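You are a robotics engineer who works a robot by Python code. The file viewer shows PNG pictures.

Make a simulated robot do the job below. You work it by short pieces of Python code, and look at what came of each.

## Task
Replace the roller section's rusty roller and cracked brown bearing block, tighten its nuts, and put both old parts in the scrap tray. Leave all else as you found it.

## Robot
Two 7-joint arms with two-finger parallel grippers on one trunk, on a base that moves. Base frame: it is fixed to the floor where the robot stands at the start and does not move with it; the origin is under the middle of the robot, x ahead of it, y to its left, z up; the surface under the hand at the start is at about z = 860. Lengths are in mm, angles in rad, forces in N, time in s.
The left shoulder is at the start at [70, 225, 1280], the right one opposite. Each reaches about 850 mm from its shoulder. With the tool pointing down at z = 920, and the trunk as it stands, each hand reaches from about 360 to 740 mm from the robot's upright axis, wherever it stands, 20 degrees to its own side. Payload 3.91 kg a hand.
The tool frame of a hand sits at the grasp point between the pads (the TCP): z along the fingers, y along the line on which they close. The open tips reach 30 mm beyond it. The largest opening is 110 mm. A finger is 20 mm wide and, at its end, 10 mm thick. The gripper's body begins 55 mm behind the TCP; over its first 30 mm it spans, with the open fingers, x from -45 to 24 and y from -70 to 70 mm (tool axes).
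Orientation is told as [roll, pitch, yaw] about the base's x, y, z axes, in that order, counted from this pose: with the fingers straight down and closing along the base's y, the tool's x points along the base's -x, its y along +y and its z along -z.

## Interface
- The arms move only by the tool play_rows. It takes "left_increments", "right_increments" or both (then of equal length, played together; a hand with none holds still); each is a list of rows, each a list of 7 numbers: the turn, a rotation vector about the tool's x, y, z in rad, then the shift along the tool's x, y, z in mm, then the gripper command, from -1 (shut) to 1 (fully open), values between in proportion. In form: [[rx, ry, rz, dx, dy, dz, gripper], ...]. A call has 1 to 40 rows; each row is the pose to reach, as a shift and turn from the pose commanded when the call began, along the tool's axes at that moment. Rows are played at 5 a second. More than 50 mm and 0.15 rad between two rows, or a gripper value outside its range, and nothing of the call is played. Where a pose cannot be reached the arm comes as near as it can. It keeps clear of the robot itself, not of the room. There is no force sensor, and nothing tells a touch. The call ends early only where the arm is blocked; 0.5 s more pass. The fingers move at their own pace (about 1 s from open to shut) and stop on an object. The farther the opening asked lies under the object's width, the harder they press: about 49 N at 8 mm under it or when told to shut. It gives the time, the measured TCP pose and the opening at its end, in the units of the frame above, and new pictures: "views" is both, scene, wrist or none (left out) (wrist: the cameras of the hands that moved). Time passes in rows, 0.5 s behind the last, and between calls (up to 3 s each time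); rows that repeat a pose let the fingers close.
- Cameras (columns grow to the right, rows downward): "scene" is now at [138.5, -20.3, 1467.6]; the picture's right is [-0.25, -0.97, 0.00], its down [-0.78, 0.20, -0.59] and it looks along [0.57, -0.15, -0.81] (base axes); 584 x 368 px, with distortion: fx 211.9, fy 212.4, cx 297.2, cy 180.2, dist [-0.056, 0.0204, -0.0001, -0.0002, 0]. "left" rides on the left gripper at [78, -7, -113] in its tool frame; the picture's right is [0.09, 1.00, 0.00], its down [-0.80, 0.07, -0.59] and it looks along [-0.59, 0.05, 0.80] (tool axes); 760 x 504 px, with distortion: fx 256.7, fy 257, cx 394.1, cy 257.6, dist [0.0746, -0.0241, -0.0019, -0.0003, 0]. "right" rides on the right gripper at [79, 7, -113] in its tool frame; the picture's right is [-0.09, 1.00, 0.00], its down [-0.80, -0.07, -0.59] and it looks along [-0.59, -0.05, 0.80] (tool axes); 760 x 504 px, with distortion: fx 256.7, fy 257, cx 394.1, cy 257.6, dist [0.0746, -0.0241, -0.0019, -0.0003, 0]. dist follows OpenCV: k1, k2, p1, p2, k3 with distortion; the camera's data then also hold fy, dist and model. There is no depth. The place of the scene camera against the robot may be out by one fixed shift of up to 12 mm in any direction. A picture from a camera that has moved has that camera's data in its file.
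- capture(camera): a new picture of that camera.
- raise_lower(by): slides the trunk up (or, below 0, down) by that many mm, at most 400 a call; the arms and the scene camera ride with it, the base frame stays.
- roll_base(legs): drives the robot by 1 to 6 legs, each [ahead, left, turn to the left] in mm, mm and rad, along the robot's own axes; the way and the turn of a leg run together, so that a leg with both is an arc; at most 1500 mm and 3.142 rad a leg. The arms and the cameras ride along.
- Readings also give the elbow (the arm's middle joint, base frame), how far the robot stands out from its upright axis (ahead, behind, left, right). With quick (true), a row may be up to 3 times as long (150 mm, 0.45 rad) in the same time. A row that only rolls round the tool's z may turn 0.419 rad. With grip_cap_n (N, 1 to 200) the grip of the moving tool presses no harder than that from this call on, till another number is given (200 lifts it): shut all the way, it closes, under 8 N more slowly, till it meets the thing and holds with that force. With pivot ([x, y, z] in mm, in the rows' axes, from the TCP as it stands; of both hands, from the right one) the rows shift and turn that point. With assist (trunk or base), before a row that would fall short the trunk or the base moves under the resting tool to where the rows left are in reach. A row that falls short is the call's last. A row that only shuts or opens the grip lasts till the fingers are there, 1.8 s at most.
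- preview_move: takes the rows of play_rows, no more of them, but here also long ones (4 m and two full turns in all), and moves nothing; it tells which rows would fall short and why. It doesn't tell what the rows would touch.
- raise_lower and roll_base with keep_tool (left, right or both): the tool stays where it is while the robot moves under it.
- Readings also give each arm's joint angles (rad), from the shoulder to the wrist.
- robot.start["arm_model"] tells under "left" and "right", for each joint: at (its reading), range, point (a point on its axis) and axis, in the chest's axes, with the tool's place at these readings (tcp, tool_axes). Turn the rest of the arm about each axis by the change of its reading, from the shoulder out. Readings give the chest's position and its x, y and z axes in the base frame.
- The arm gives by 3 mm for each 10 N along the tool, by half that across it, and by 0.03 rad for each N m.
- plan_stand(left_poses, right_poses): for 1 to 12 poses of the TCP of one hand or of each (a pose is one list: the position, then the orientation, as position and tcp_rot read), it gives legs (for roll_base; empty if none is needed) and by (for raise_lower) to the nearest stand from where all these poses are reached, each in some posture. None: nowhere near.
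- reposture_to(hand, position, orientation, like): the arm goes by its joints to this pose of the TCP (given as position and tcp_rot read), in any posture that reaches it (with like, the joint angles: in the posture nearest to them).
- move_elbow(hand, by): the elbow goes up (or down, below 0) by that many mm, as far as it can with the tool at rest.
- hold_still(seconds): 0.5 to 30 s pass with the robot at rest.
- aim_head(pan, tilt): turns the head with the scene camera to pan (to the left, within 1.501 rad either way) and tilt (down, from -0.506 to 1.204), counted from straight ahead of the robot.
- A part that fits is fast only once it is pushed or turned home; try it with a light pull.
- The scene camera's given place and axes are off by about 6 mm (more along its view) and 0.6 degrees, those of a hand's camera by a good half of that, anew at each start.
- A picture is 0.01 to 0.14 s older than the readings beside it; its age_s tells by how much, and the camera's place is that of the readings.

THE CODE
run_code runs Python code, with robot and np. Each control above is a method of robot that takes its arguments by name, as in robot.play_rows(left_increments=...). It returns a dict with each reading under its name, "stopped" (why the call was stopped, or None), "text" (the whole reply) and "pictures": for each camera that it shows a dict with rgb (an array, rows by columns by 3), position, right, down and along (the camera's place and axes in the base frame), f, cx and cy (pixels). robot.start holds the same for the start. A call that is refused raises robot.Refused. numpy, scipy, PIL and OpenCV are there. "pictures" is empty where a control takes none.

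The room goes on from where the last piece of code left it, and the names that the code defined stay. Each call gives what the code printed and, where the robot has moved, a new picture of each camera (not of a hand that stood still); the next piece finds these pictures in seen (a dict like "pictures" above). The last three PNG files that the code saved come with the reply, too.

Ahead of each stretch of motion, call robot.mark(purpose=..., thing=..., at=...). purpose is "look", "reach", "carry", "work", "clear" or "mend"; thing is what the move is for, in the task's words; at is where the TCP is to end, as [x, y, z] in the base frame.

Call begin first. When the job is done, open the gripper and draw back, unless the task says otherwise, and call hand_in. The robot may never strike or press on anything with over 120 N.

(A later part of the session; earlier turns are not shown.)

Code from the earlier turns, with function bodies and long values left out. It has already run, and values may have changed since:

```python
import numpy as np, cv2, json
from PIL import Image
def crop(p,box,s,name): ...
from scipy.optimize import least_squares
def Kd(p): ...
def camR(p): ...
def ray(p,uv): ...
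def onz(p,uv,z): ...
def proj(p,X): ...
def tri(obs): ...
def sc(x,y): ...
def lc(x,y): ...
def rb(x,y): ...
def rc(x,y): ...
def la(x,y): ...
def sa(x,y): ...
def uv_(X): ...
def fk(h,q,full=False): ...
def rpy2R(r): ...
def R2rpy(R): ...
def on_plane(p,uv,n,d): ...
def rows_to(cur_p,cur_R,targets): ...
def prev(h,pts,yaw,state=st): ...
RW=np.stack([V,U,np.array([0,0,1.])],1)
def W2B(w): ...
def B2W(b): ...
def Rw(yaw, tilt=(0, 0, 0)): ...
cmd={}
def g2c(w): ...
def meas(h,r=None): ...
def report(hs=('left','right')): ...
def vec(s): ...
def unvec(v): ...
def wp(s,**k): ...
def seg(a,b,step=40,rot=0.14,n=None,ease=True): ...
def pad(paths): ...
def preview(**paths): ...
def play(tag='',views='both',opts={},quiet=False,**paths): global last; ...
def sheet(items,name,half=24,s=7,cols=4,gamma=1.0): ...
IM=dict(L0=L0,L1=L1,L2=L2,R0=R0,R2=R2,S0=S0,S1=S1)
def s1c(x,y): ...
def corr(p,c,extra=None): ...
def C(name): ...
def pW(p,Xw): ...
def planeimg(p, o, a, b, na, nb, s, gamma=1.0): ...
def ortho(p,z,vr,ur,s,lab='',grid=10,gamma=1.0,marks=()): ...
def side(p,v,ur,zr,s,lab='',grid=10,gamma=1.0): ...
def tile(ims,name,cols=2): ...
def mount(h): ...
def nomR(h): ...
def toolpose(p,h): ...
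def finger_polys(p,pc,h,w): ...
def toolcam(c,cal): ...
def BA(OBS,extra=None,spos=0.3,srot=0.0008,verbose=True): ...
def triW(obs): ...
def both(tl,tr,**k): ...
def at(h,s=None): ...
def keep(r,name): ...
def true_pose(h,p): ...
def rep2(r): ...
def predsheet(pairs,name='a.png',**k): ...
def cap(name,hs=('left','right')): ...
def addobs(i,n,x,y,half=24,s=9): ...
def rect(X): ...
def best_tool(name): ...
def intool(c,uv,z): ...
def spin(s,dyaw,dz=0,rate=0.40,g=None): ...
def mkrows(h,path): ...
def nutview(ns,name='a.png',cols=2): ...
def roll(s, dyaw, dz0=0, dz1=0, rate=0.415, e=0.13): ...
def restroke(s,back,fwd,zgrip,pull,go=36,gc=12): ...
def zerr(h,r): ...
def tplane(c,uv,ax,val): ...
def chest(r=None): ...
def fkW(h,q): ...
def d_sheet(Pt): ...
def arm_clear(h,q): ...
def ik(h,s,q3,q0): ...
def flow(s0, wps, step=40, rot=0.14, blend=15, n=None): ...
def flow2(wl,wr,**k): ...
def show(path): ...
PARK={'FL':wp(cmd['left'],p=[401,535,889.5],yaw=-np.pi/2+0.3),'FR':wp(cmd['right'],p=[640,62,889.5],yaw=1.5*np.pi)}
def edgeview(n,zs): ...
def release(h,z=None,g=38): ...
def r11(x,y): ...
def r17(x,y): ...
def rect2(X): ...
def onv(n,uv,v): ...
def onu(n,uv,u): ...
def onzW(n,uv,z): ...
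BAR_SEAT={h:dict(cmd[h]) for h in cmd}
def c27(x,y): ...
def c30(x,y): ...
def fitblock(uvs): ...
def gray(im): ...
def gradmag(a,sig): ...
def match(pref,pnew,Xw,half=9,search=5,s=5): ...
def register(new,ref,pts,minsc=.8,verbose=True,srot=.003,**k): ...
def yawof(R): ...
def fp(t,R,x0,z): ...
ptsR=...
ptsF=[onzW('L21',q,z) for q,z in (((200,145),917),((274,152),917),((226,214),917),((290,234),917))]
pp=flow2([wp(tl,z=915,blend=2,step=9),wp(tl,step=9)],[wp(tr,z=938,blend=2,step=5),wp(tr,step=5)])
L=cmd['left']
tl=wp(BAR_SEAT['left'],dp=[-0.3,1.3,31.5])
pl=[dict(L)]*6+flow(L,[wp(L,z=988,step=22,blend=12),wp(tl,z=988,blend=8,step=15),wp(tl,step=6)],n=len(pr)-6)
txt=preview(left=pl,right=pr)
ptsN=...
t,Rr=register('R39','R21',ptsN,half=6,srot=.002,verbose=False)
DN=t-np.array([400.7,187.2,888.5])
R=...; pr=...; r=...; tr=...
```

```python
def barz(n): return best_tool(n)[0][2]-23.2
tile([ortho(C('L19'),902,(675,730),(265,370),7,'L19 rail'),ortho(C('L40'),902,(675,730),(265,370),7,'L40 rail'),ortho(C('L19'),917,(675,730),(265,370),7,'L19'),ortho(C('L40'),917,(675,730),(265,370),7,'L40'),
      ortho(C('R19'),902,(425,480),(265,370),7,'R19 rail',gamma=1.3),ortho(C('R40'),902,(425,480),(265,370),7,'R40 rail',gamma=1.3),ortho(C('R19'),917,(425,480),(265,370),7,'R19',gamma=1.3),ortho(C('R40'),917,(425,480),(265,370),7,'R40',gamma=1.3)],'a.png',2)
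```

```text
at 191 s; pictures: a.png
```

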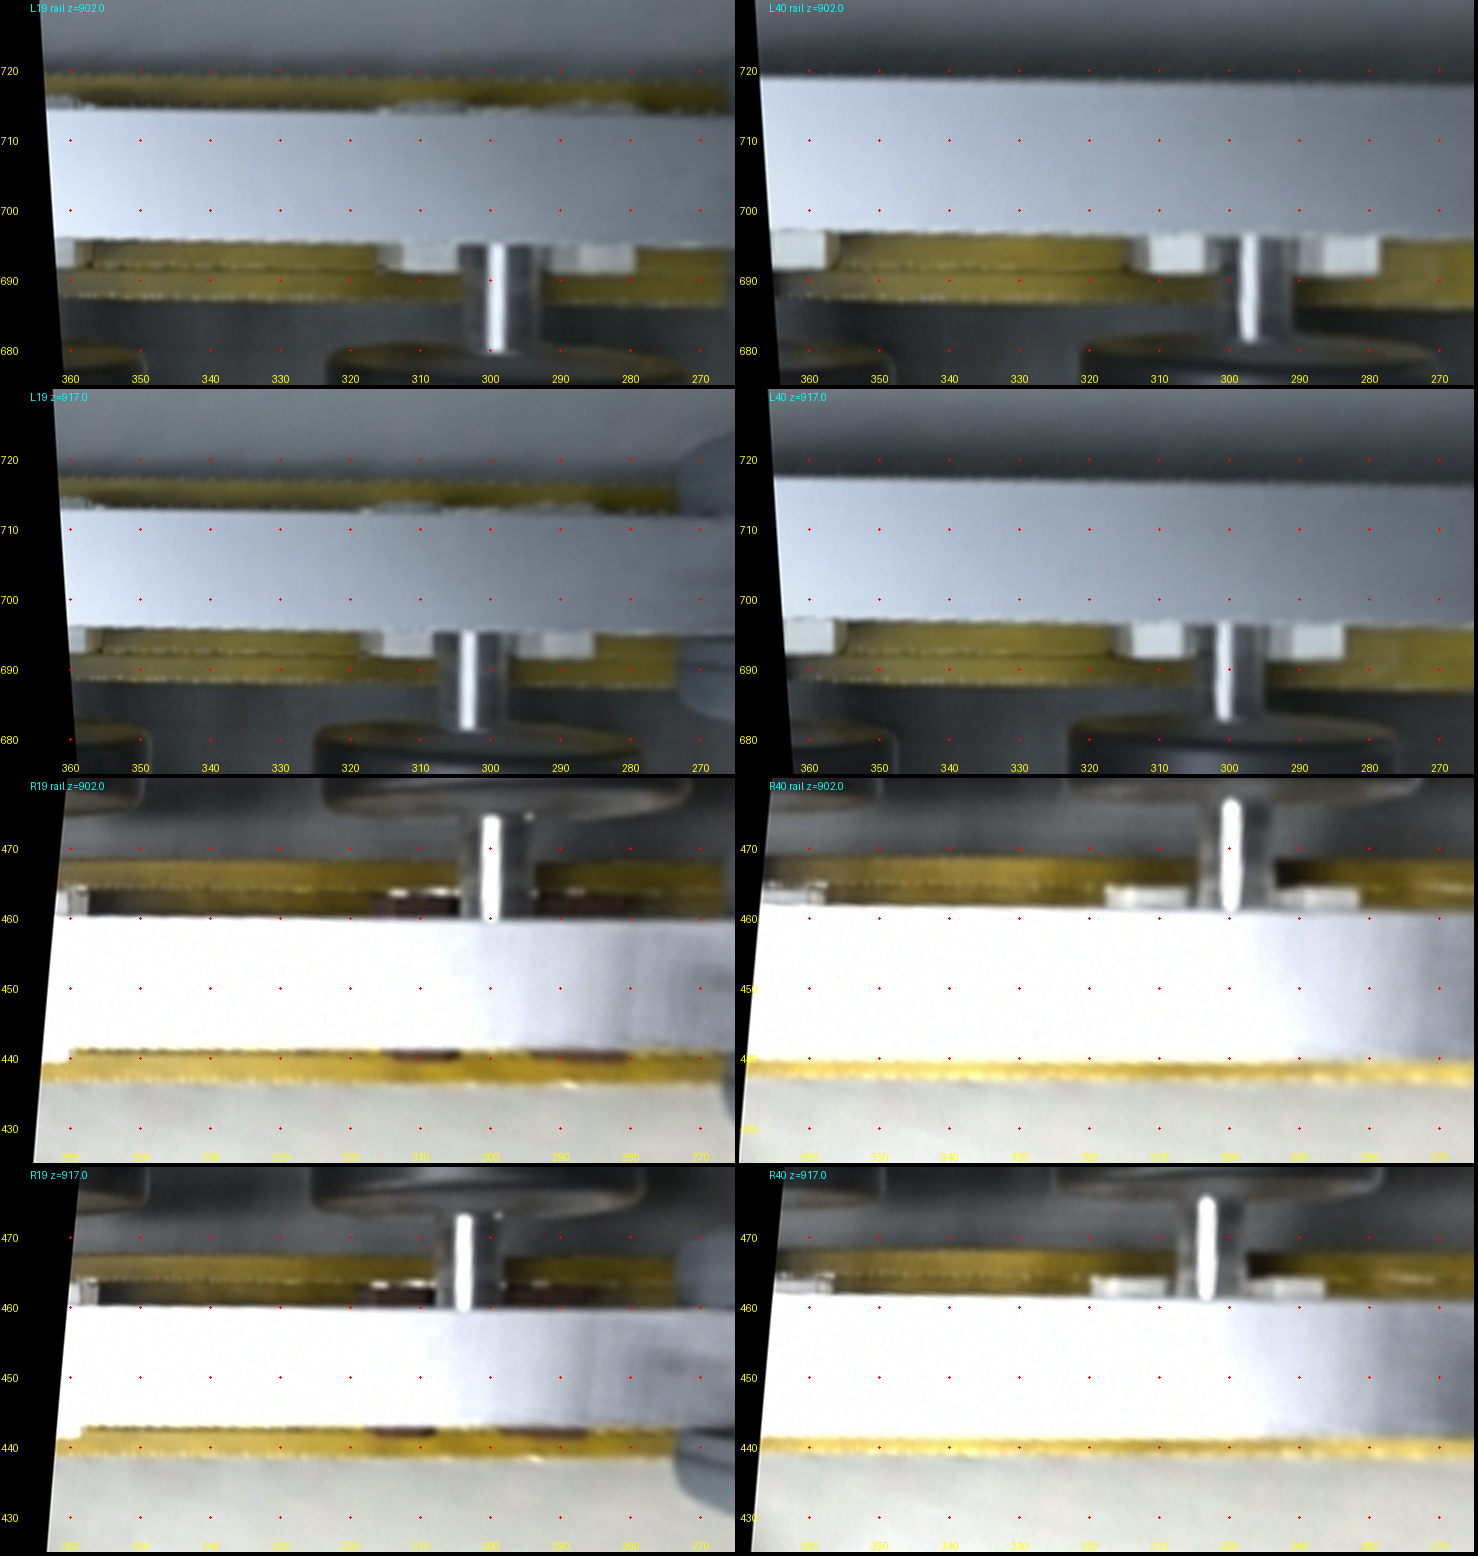

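```python
def edgeline(p,z,v0,us,sign,w=2.0,s=10,chan=None,slope=0.009):
    vs=[]
    for u in us:
        vc=v0+slope*(u-265)
        a=np.array(planeimg(p,(vc-w-1,u+1.5,z),(0,-1,0),(1,0,0),3,2*w+2,s)).astype(float)
        a=(a@(np.array(chan) if chan is not None else np.ones(3)/3)).mean(1)
        g=np.gradient(cv2.GaussianBlur(a[:,None],(0,0),2)[:,0])*sign; g[:s//2]=0;g[-s//2:]=0
        i=g.argmax(); lo,hi=max(0,i-6),i+7; wgt=np.clip(g[lo:hi]-.5*g[i],0,None)
        vs.append(vc-w-1+((np.arange(lo,min(hi,len(g)))+.5)@wgt/wgt.sum())/s)
    vs=np.array(vs);us=np.array(us,float)
    o=least_squares(lambda x:(x[0]+x[1]*(us-265)-vs)/.1,[vs.mean(),0.009],loss='soft_l1'); return o.x,np.median(np.abs(o.fun))*.1
us_all=np.r_[np.arange(276,358,3)]; us_free=np.r_[np.arange(276,290,2),np.arange(308,358,2)]
YEL=(.6,.5,-.6)
def railbar(n,far):
    p=C(n); t,R=best_tool(n); zb=t[2]-23.2
    if far: rl=[edgeline(p,902,686.5,us_free,+1,chan=YEL)]
    else: rl=[edgeline(p,902,468.2,us_free,-1,chan=YEL),edgeline(p,902,436.5,us_all,+1,chan=(0,0,-1))]
    b=[edgeline(p,zb,t[0]-8,us_all,+1,chan=(0,0,1)),edgeline(p,zb,t[0]+8,us_all,-1,chan=(0,0,1))]
    bc=(b[0][0]+b[1][0])/2
    print(n,'tool',t.round(2),'rail',[(x.round(4),round(e,2)) for x,e in rl],'bar',bc.round(4),'w',round(b[1][0][0]-b[0][0][0],2),'bar-rail',[(bc-x).round(4) for x,e in rl])
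for n in ('L19','L20','L38','L40'): railbar(n,True)
for n in ('R19','R20','R40'): railbar(n,False)
def uedge(p,z,u0,vr,sign,w=3,s=10):
    a=np.array(planeimg(p,(vr[0],u0-w,z),(0,1,0),(1,0,0),2*w,vr[1]-vr[0],s)).astype(float)[:,:,2].mean(0)
    g=np.gradient(cv2.GaussianBlur(a[:,None],(0,0),2)[:,0])*sign; i=g.argmax(); lo,hi=max(0,i-6),min(i+7,len(g)); wgt=np.clip(g[lo:hi]-.5*g[i],0,None)
    return u0-w+((np.arange(lo,hi)+.5)@wgt/wgt.sum())/s
for n in ('L19','L20','L38','L40'):
    t=best_tool(n)[0]; print(n,'block edges - tool u',[round(uedge(C(n),917,u,(692.8,694.8),1)-t[1],2) for u in (357,284.5)])
for n in ('R19','R20','R40'):
    t=best_tool(n)[0]; print(n,'block edges - tool u',[round(uedge(C(n),917,u,(462.3,463.3),1)-t[1],2) for u in (357.5,)])
```

```text
L19 tool [702.93 263.88 948.75] rail [(array([6.861352e+02, 1.300000e-02]), np.float64(0.04))] bar [7.030112e+02 1.070000e-02] w 16.72 bar-rail [array([ 1.6876e+01, -2.3000e-03])]
L20 tool [704.27 261.08 978.56] rail [(array([6.872605e+02, 1.180000e-02]), np.float64(0.04))] bar [7.040005e+02 1.590000e-02] w 16.13 bar-rail [array([1.67399e+01, 4.10000e-03])]
L38 tool [703.88 263.39 979.25] rail [(array([6.861585e+02, 1.280000e-02]), np.float64(0.08))] bar [7.034727e+02 1.450000e-02] w 15.92 bar-rail [array([1.73142e+01, 1.70000e-03])]
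L40 tool [704.34 263.68 979.08] rail [(array([6.860746e+02, 1.090000e-02]), np.float64(0.05))] bar [7.039802e+02 1.480000e-02] w 16.01 bar-rail [array([1.79056e+01, 3.90000e-03])]
R19 tool [451.6  264.69 948.85] rail [(array([4.675833e+02, 6.500000e-03]), np.float64(0.1)), (array([4.363137e+02, 7.100000e-03]), np.float64(0.1))] bar [4.514898e+02 6.200000e-03] w 15.95 bar-rail [array([-1.60935e+01, -3.00000e-04]), array([ 1.51761e+01, -9.00000e-04])]
R20 tool [451.58 264.95 980.7 ] rail [(array([4.67517e+02, 8.50000e-03]), np.float64(0.11)), (array([4.355865e+02, 7.300000e-03]), np.float64(0.15))] bar [4.517202e+02 4.900000e-03] w 15.01 bar-rail [array([-1.57969e+01, -3.60000e-03]), array([ 1.61336e+01, -2.50000e-03])]
R40 tool [453.28 266.26 976.81] rail [(array([4.678861e+02, 8.900000e-03]), np.float64(0.1)), (array([4.369371e+02, 8.700000e-03]), np.float64(0.05))] bar [4.531362e+02 6.200000e-03] w 15.36 bar-rail [array([-1.47499e+01, -2.70000e-03]), array([ 1.61991e+01, -2.50000e-03])]
L19 block edges - tool u [np.float64(93.88), np.float64(21.37)]
L20 block edges - tool u [np.float64(95.76), np.float64(23.38)]
L38 block edges - tool u [np.float64(92.69), np.float64(19.95)]
L40 block edges - tool u [np.float64(92.77), np.float64(19.94)]
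R19 block edges - tool u [np.float64(91.16)]
R20 block edges - tool u [np.float64(91.02)]
R40 block edges - tool u [np.float64(90.4)]
at 191 s; pictures: none, as the robot has not moved
```

```python
def holecheck(n,base,hole,zb):
    a=onzW(n,base,917.6); b=onzW(n,hole,zb); cam=B2W(C(n)['position']); d=(a-cam)[:2]; d/=np.linalg.norm(d); nn=np.array([-d[1],d[0]])
    print(n,'stud',a,'hole',b,'across dir',nn.round(2),'offset across',round((b-a)[:2]@nn,2),'along',round((b-a)[:2]@d,2))
tl_=lambda c,x,y:(c[0]+(x%640-320)/8,c[1]+(y%640-320)/8)
holecheck('L20',tl_((120,345),433,143),tl_((120,345),118,449),best_tool('R20')[0][2]-23.2)
holecheck('L40',tl_((120,345),1075,145),tl_((120,345),788,430),best_tool('R40')[0][2]-23.2+1)
holecheck('R20',tl_((675,345),143,767),tl_((675,345),421,1059),best_tool('L20')[0][2]-23.2)
holecheck('R40',tl_((675,345),790,787),tl_((675,345),1089,1067),best_tool('L40')[0][2]-23.2)
```

```text
L20 stud [454.2 111.6 917.6] hole [451.4 108.9 957.5] across dir [ 0.68 -0.73] offset across 0.07 along 3.89
L40 stud [453.2 111.9 917.6] hole [450.1 108.4 954.6] across dir [ 0.68 -0.73] offset across 0.43 along 4.66
R20 stud [697.4 108.3 917.6] hole [699.6 104.1 955.4] across dir [0.7  0.71] offset across -1.45 along 4.51
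R40 stud [696.3 111.6 917.6] hole [697.4 112.2 955.9] across dir [0.7  0.71] offset across 1.2 along 0.36
at 191 s; pictures: none, as the robot has not moved
```

```python
L=cmd['left'];R=cmd['right']
tl=wp(L,dp=[-1.4,-0.4,-3.5],dyaw=0.003); tr=wp(R,dp=[-0.9,-1.0,-2.5],dyaw=-0.0026)
r=play('bars align',views='wrist',**both(tl,tr,n=2)); keep(r,'41')
def barstate(k):
    railbar('L'+k,True); railbar('R'+k,False)
    t=best_tool('L'+k)[0]; print('L u:',[round(ref-(uedge(C('L'+k),917,u,(692.8,694.8),1)-t[1])-0.8,2) for u,ref in ((357,93.88),(284.5,21.37))])
    t=best_tool('R'+k)[0]; print('R u:',round(91.16-(uedge(C('R'+k),917,357.5,(462.3,463.3),1)-t[1])+0.3,2))
barstate('41')
sheet([('L41',IM['L41'],(120,345)),('R41',IM['R41'],(675,345))],'a.png',half=40,s=8,cols=2)
```

```text
left W [701.7 263.1 974.5] err [-0.9 -1.  -1.1] yaw -1.576 roterr [-0.001  0.003 -0.005] grip 14.9 q [1.723, 0.12, -2.012, 1.11, -1.251, 0.319, 0.995] elbow [ 494.  453. 1321.]
right W [450.4 263.6 975.8] err [-1.4 -1.1  0. ] yaw 4.702 roterr [-0.002  0.002  0.003] grip 15.0 q [1.895, -0.014, -1.962, 1.93, -1.094, 0.169, -1.211] elbow [ 483.    8. 1368.]
t 191.8 stopped None chest [188.6, 160.0, 1279.4]
L41 tool [704.35 264.1  974.65] rail [(array([6.87334e+02, 1.04000e-02]), np.float64(0.05))] bar [7.038735e+02 1.500000e-02] w 15.93 bar-rail [array([1.65395e+01, 4.60000e-03])]
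R41 tool [451.27 262.85 975.49] rail [(array([4.673773e+02, 9.500000e-03]), np.float64(0.1)), (array([4.356278e+02, 9.700000e-03]), np.float64(0.09))] bar [4.512976e+02 5.700000e-03] w 14.97 bar-rail [array([-1.60797e+01, -3.80000e-03]), array([ 1.56698e+01, -4.10000e-03])]
L u: [np.float64(-0.1), np.float64(0.21)]
R u: -0.73
at 192 s; pictures: scene, left, a.png
```

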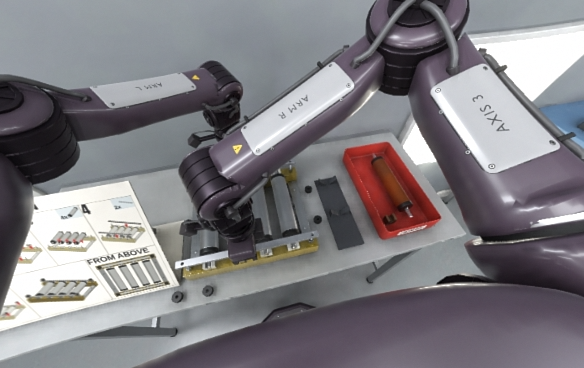

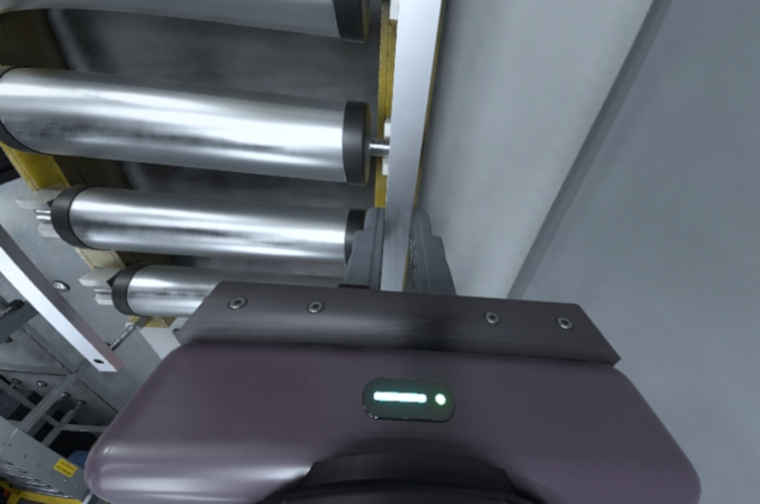

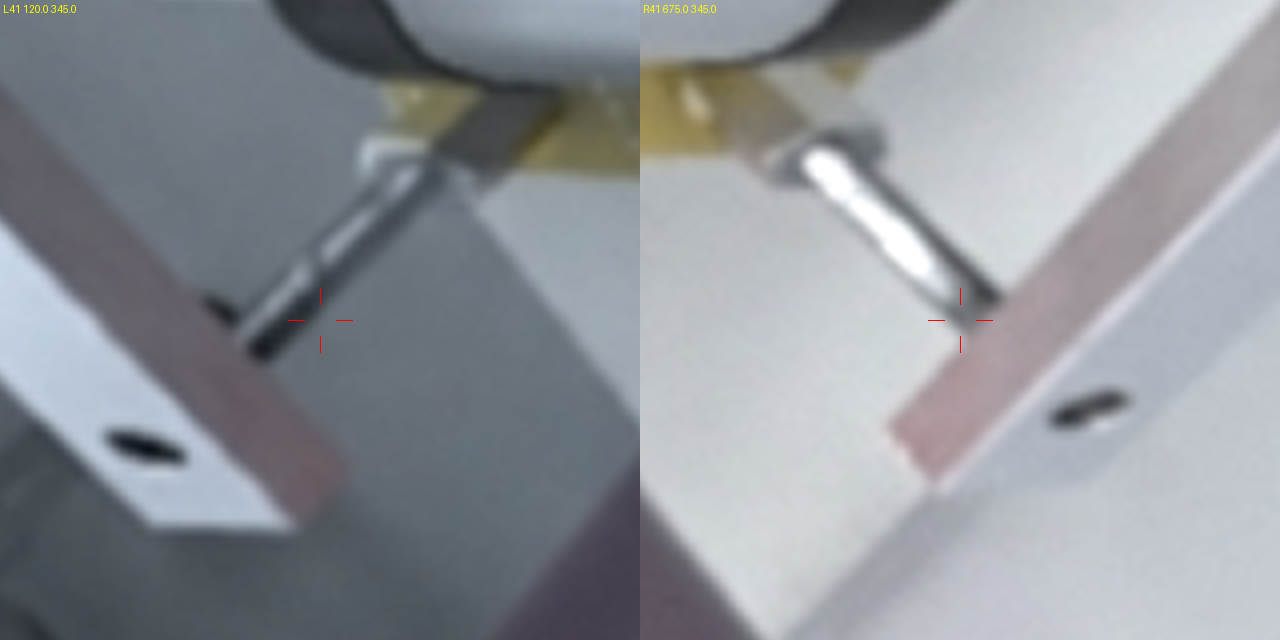

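```python
L=cmd['left'];R=cmd['right']
a=wp(L,dp=[-0.2,0,-0.5],dyaw=0.0045); b=wp(R,dp=[0.1,0.5,-0.5],dyaw=-0.004)
pl=[a]+seg(a,wp(a,dp=[0,0,-10]),n=4,ease=False); pr=[b]+seg(b,wp(b,dp=[0,0,-10]),n=4,ease=False)
robot.mark(purpose='work',thing='keeper bars onto their studs',at=at('left',BAR_SEAT['left']))
r=play('bars enter',left=pl,right=pr); keep(r,'42'); rep2(r); barstate('42')
sheet([('L42',IM['L42'],(115,352)),('R42',IM['R42'],(680,350))],'a.png',half=40,s=8,cols=2)
crop(r['pictures']['scene'],(165,150,330,290),7,'b.png')
```

```text
left W [702.1 263.  964.5] err [-0.3 -1.  -0.6] yaw -1.571 roterr [ 0.     0.006 -0.002] grip 14.9 q [1.703, 0.117, -2.016, 1.1, -1.241, 0.311, 0.998] elbow [ 492.  451. 1310.]
right W [450.6 265.  965.8] err [-1.3 -0.3  0.5] yaw 4.698 roterr [-0.015  0.002 -0.001] grip 15.0 q [1.876, -0.037, -1.977, 1.908, -1.094, 0.161, -1.204] elbow [ 484.   17. 1361.]
t 193.1 stopped None chest [188.4, 160.0, 1279.4]
 cam-derived left [702.8 263.8 965.1] err [ 0.4 -0.2 -0. ] rot [-1.  5. -6.]
 cam-derived right [451.7 264.9 965.2] err [-0.3 -0.3 -0.1] rot [-14.   4.  -1.]
L42 tool [702.81 263.83 965.05] rail [(array([6.862302e+02, 1.270000e-02]), np.float64(0.03))] bar [7.024143e+02 9.200000e-03] w 16.08 bar-rail [array([ 1.61841e+01, -3.50000e-03])]
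R42 tool [451.65 264.94 965.16] rail [(array([4.680171e+02, 1.120000e-02]), np.float64(0.09)), (array([4.369837e+02, 1.210000e-02]), np.float64(0.11))] bar [4.514765e+02 1.780000e-02] w 15.32 bar-rail [array([-1.65407e+01,  6.60000e-03]), array([1.44928e+01, 5.60000e-03])]
L u: [np.float64(-0.45), np.float64(-0.31)]
R u: 0.32
at 193 s; pictures: scene, right, left, a.png, b.png
```

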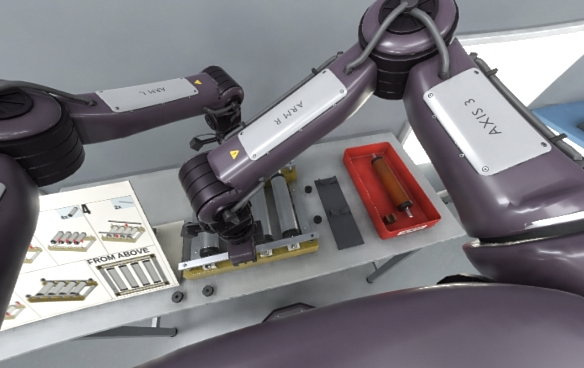

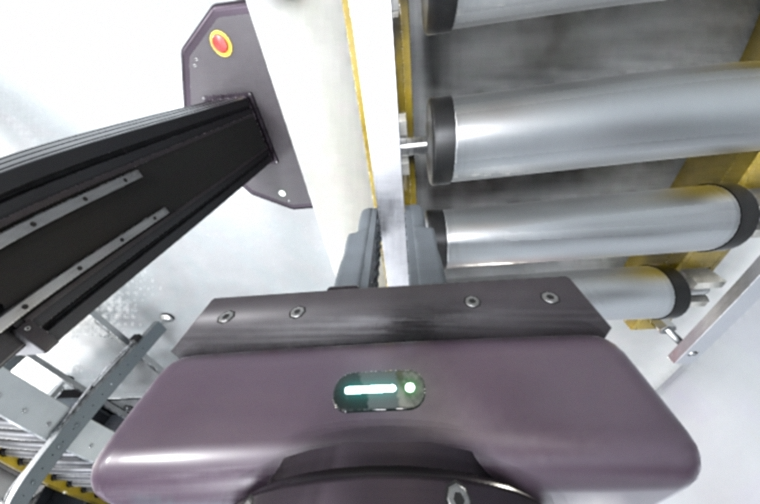

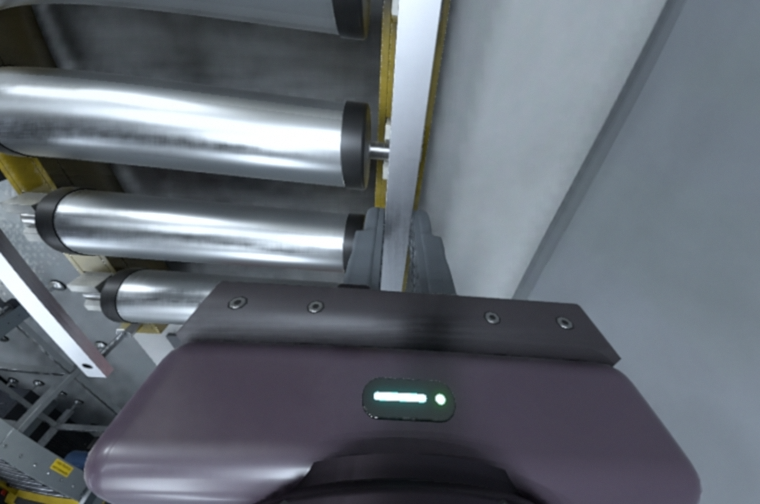

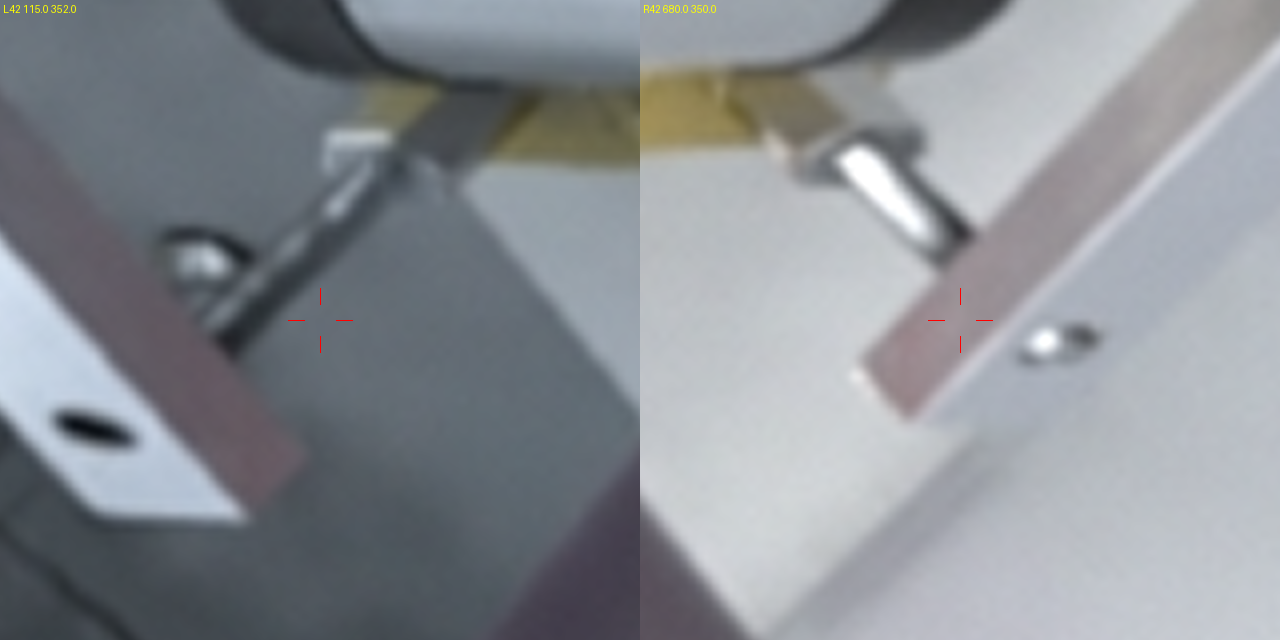

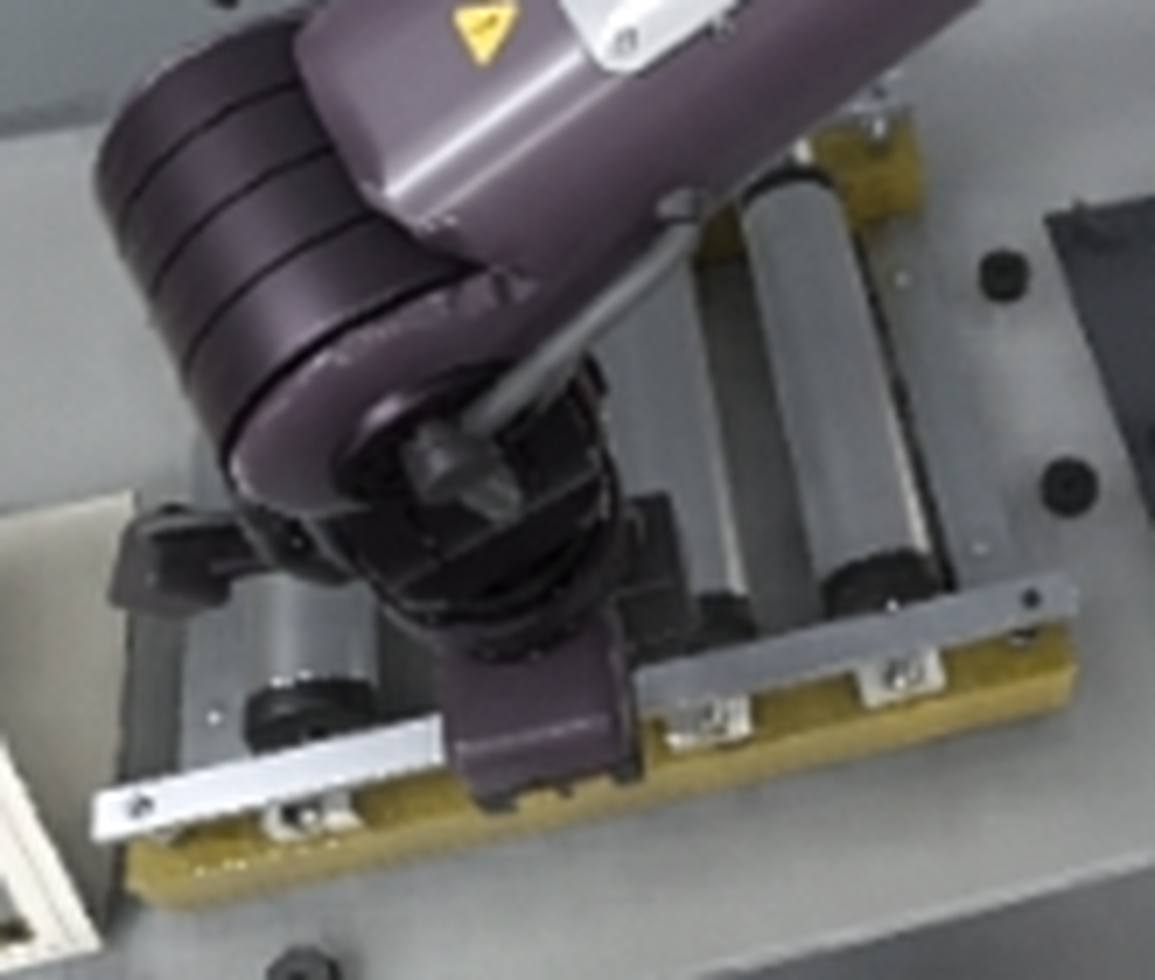

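```python
L=cmd['left'];R=cmd['right']
pl=seg(L,wp(L,z=945.8,dp=[0,0.2,0]),n=6,ease=True)
b=wp(R,dp=[0.5,0,2.2],dyaw=0.003); c=wp(b,dp=[0.7,0,0],dyaw=0.005)
pr=[b,c,dict(c)]+seg(c,wp(c,dp=[0,0,-4]),n=3,ease=False)
robot.mark(purpose='mend',thing='near keeper bar onto its right stud',at=at('right',BAR_SEAT['right']))
r=play('near bar swing',left=pl,right=pr); keep(r,'43'); rep2(r); barstate('43')
sheet([('L43',IM['L43'],(105,360)),('R43',IM['R43'],(680,350))],'a.png',half=40,s=8,cols=2)
crop(r['pictures']['scene'],(165,150,330,290),7,'b.png')
```

```text
left W [702.6 263.5 950.3] err [ 0.2 -0.8  4.5] yaw -1.571 roterr [ 0.  0. -0.] grip 14.9 q [1.672, 0.108, -2.025, 1.08, -1.22, 0.291, 0.997] elbow [ 495.  451. 1302.]
right W [451.  264.9 965.7] err [-2.1 -0.4  2.2] yaw 4.706 roterr [ 0.001 -0.     0.001] grip 15.0 q [1.873, -0.023, -1.983, 1.916, -1.079, 0.143, -1.218] elbow [ 485.    9. 1361.]
t 194.4 stopped None chest [186.8, 160.4, 1279.2]
 cam-derived left [702.  263.9 950.2] err [-0.4 -0.4  4.4] rot [-2.  1. -2.]
 cam-derived right [450.4 265.  964.5] err [-2.7 -0.2  1. ] rot [ 1. -1.  2.]
L43 tool [702.   263.86 950.16] rail [(array([6.857993e+02, 1.170000e-02]), np.float64(0.04))] bar [7.021497e+02 4.000000e-04] w 16.88 bar-rail [array([ 1.63504e+01, -1.13000e-02])]
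R43 tool [450.41 265.05 964.48] rail [(array([4.666692e+02, 7.400000e-03]), np.float64(0.1)), (array([4.355004e+02, 7.600000e-03]), np.float64(0.09))] bar [4.502328e+02 8.700000e-03] w 15.53 bar-rail [array([-1.64364e+01,  1.30000e-03]), array([1.47324e+01, 1.10000e-03])]
L u: [np.float64(-0.46), np.float64(-0.06)]
R u: -0.79
at 194 s; pictures: scene, left, a.png, b.png
```

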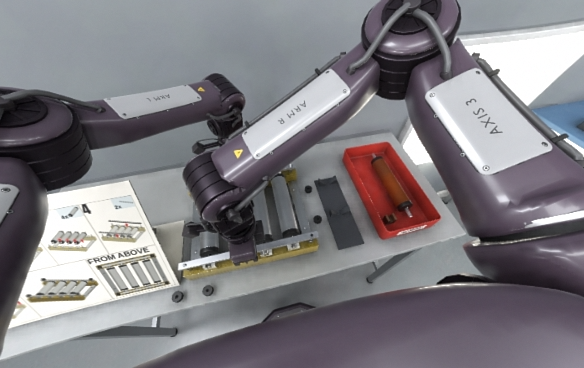

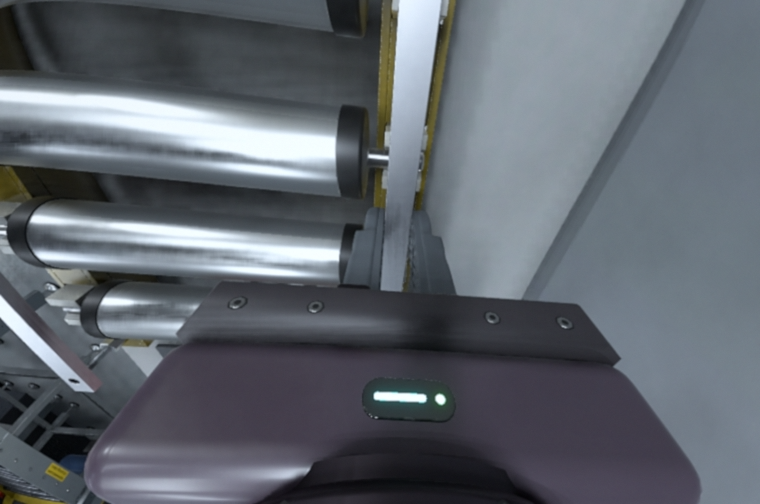

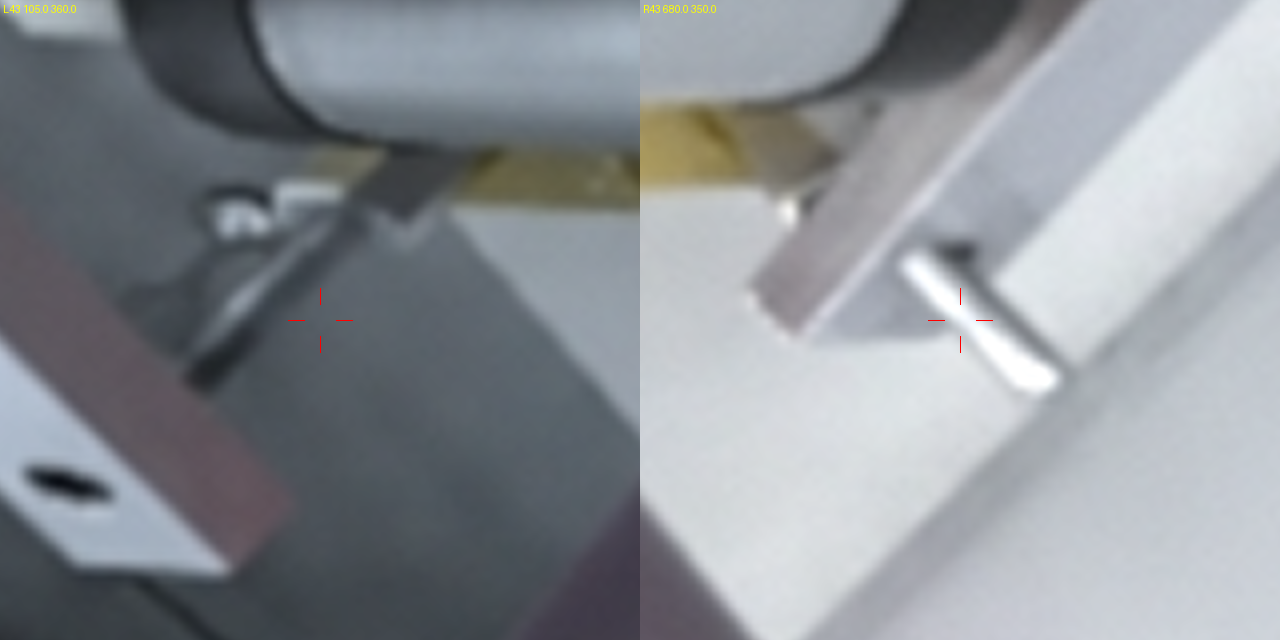

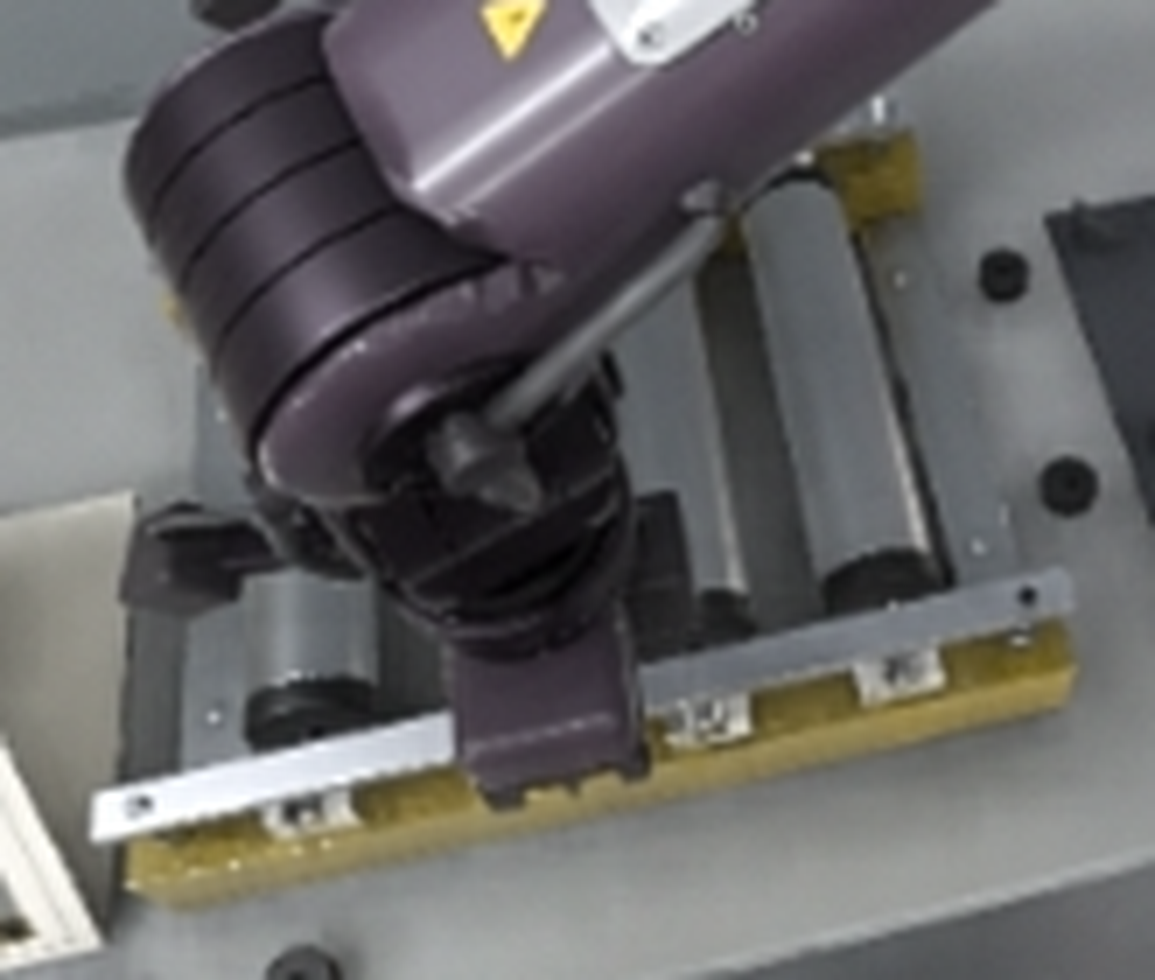

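```python
def hole3(n,base,hole):
    a=onzW(n,base,917.6); cam=B2W(C(n)['position']); d=np.r_[(a-cam)[:2],0]; d/=np.linalg.norm(d)
    b=B2W(on_plane(C(n),hole,RW@d,d@a)); nn=np.array([-d[1],d[0]])
    print(n,'stud',a,'hole if over stud: z',b[2].round(1),'across',nn.round(2),round((b-a)[:2]@nn,2))
hole3('L20',tl_((120,345),433,143),tl_((120,345),118,449)); print(best_tool('R20')[0][2]-23.2)
hole3('L41',tl_((120,345),418,172),tl_((120,345),146,447)); print(best_tool('R41')[0][2]-23.2)
hole3('L42',tl_((115,352),385,163),tl_((115,352),94,428)); print(best_tool('R42')[0][2]-23.2)
hole3('L43',tl_((105,360),343,214),tl_((105,360),68,483)); print(best_tool('R43')[0][2]-23.2)
tile([Image.fromarray((255*(IM[n]['rgb']/255.)**2).astype(np.uint8)).crop((330,0,450,300)).resize((480,1200),Image.BICUBIC) for n in ('R41','R42','R43')],'a.png',3)
sheet([('S41',IM.get('S40'),(185,265)),('S42',IM['S42'],(185,265)),('S43',IM['S43'],(185,265)),('S40',IM['S40'],(312,235)),('S42',IM['S42'],(312,235)),('S43',IM['S43'],(312,235))],'b.png',half=14,s=16,cols=3)
```

```text
L20 stud [454.2 111.6 917.6] hole if over stud: z 959.0 across [ 0.68 -0.73] 0.07
957.5004031631692
L41 stud [455.2 112.9 917.6] hole if over stud: z 954.2 across [ 0.69 -0.73] 0.6
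952.2901417088768
L42 stud [454.5 114.1 917.6] hole if over stud: z 952.1 across [ 0.69 -0.73] -1.13
941.9643439899996
L43 stud [454.5 113.4 917.6] hole if over stud: z 949.0 across [ 0.69 -0.72] -0.22
941.2763257392235
at 194 s; pictures: a.png, b.png
```

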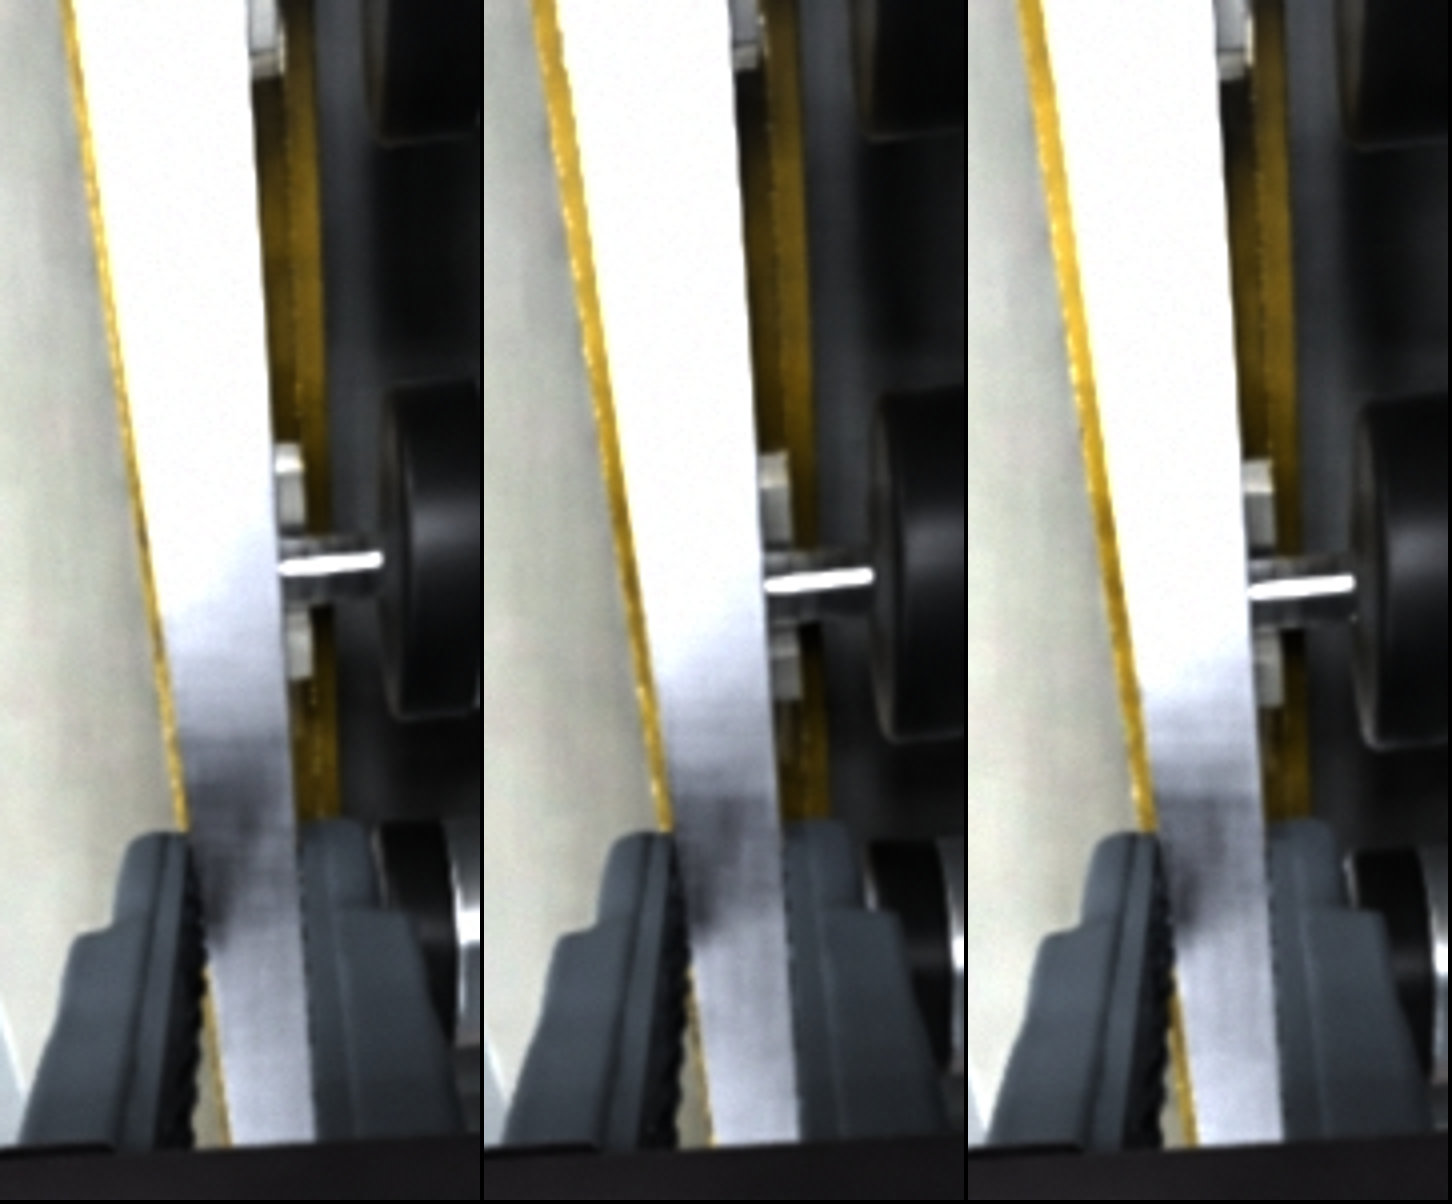

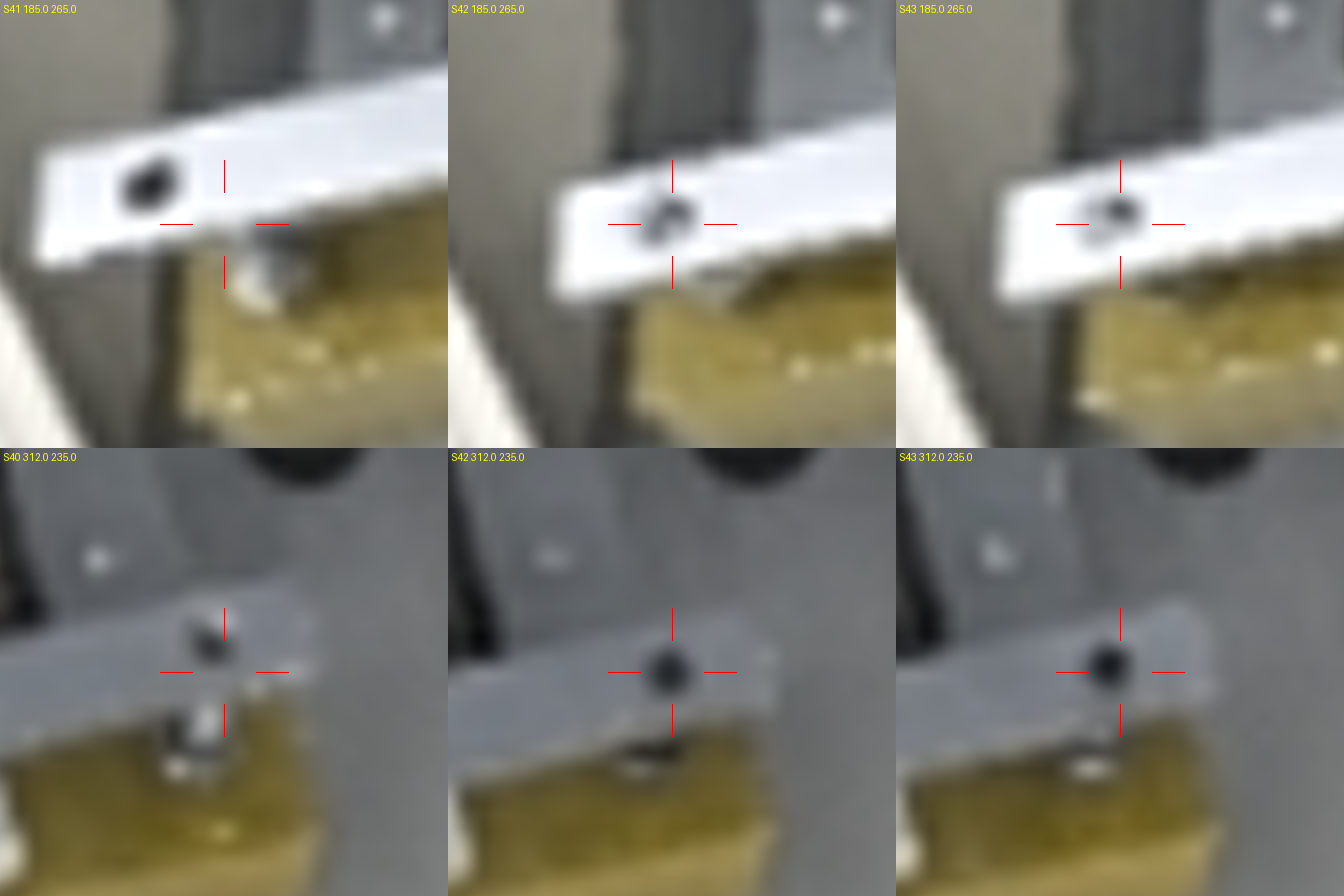

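```python
R=cmd['right']
robot.mark(purpose='work',thing='near keeper bar onto its studs',at=at('right',BAR_SEAT['right']))
r=play('near bar down',right=seg(R,wp(R,dp=[0,0,-7]),n=3,ease=False)); keep(r,'44'); rep2(r); cap('44',('left',))
sheet([('L44',IM['L44'],(105,360))],'a.png',half=40,s=8,cols=2)
```

```text
right W [450.5 264.3 957.6] err [-2.6 -1.   1.1] yaw 4.706 roterr [-0.001 -0.002  0.001] grip 15.0 q [1.859, -0.03, -1.997, 1.909, -1.072, 0.129, -1.22] elbow [ 488.   12. 1357.]
t 195.3 stopped None chest [187.0, 160.4, 1279.0]
 cam-derived right [450.1 264.6 956.9] err [-3.1 -0.7  0.4] rot [ 1. -0.  1.]
at 195 s; pictures: scene, right, a.png
```

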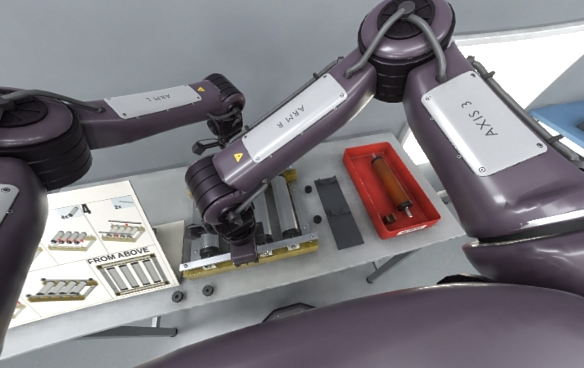

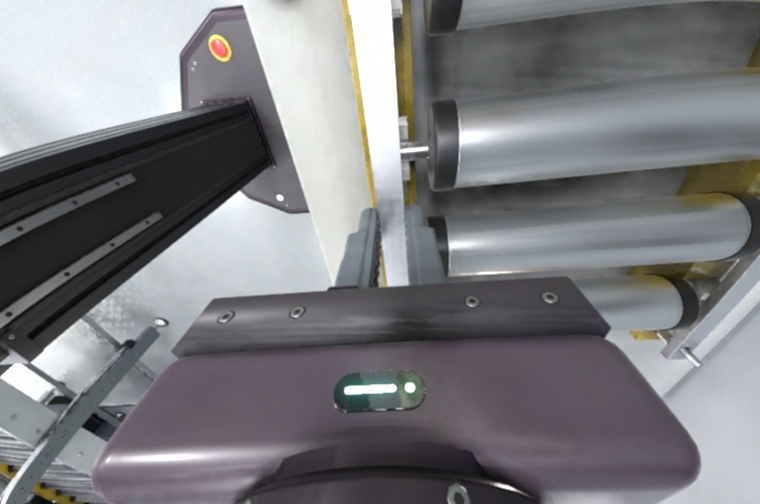

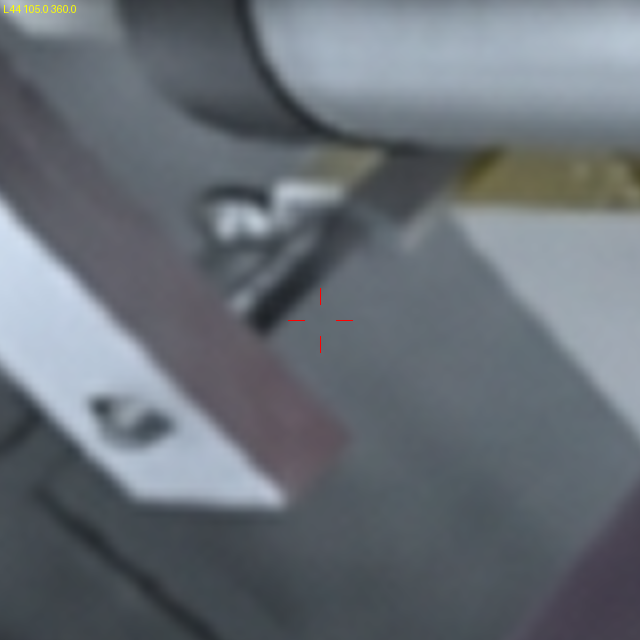

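```python
R=cmd['right']
r=play('near bar home',right=seg(R,wp(R,z=945.2),n=4)); keep(r,'45'); rep2(r); cap('45',('left',))
sheet([('L19',IM['L19'],(105,365)),('L45',IM['L45'],(105,365)),('R19',IM['R19'],(690,362)),('R45',IM['R45'],(690,362))],'a.png',half=35,s=9,cols=2)
```

```text
right W [450.2 264.9 950.9] err [-2.9 -0.3  5.7] yaw 4.706 roterr [ 0.017  0.002 -0.   ] grip 15.0 q [1.838, -0.024, -2.014, 1.906, -1.049, 0.105, -1.232] elbow [ 488.    9. 1352.]
t 196.2 stopped None chest [186.6, 160.4, 1279.2]
 cam-derived right [451.8 265.  949.7] err [-1.3 -0.2  4.5] rot [15.  2.  1.]
at 196 s; pictures: scene, right, a.png
```

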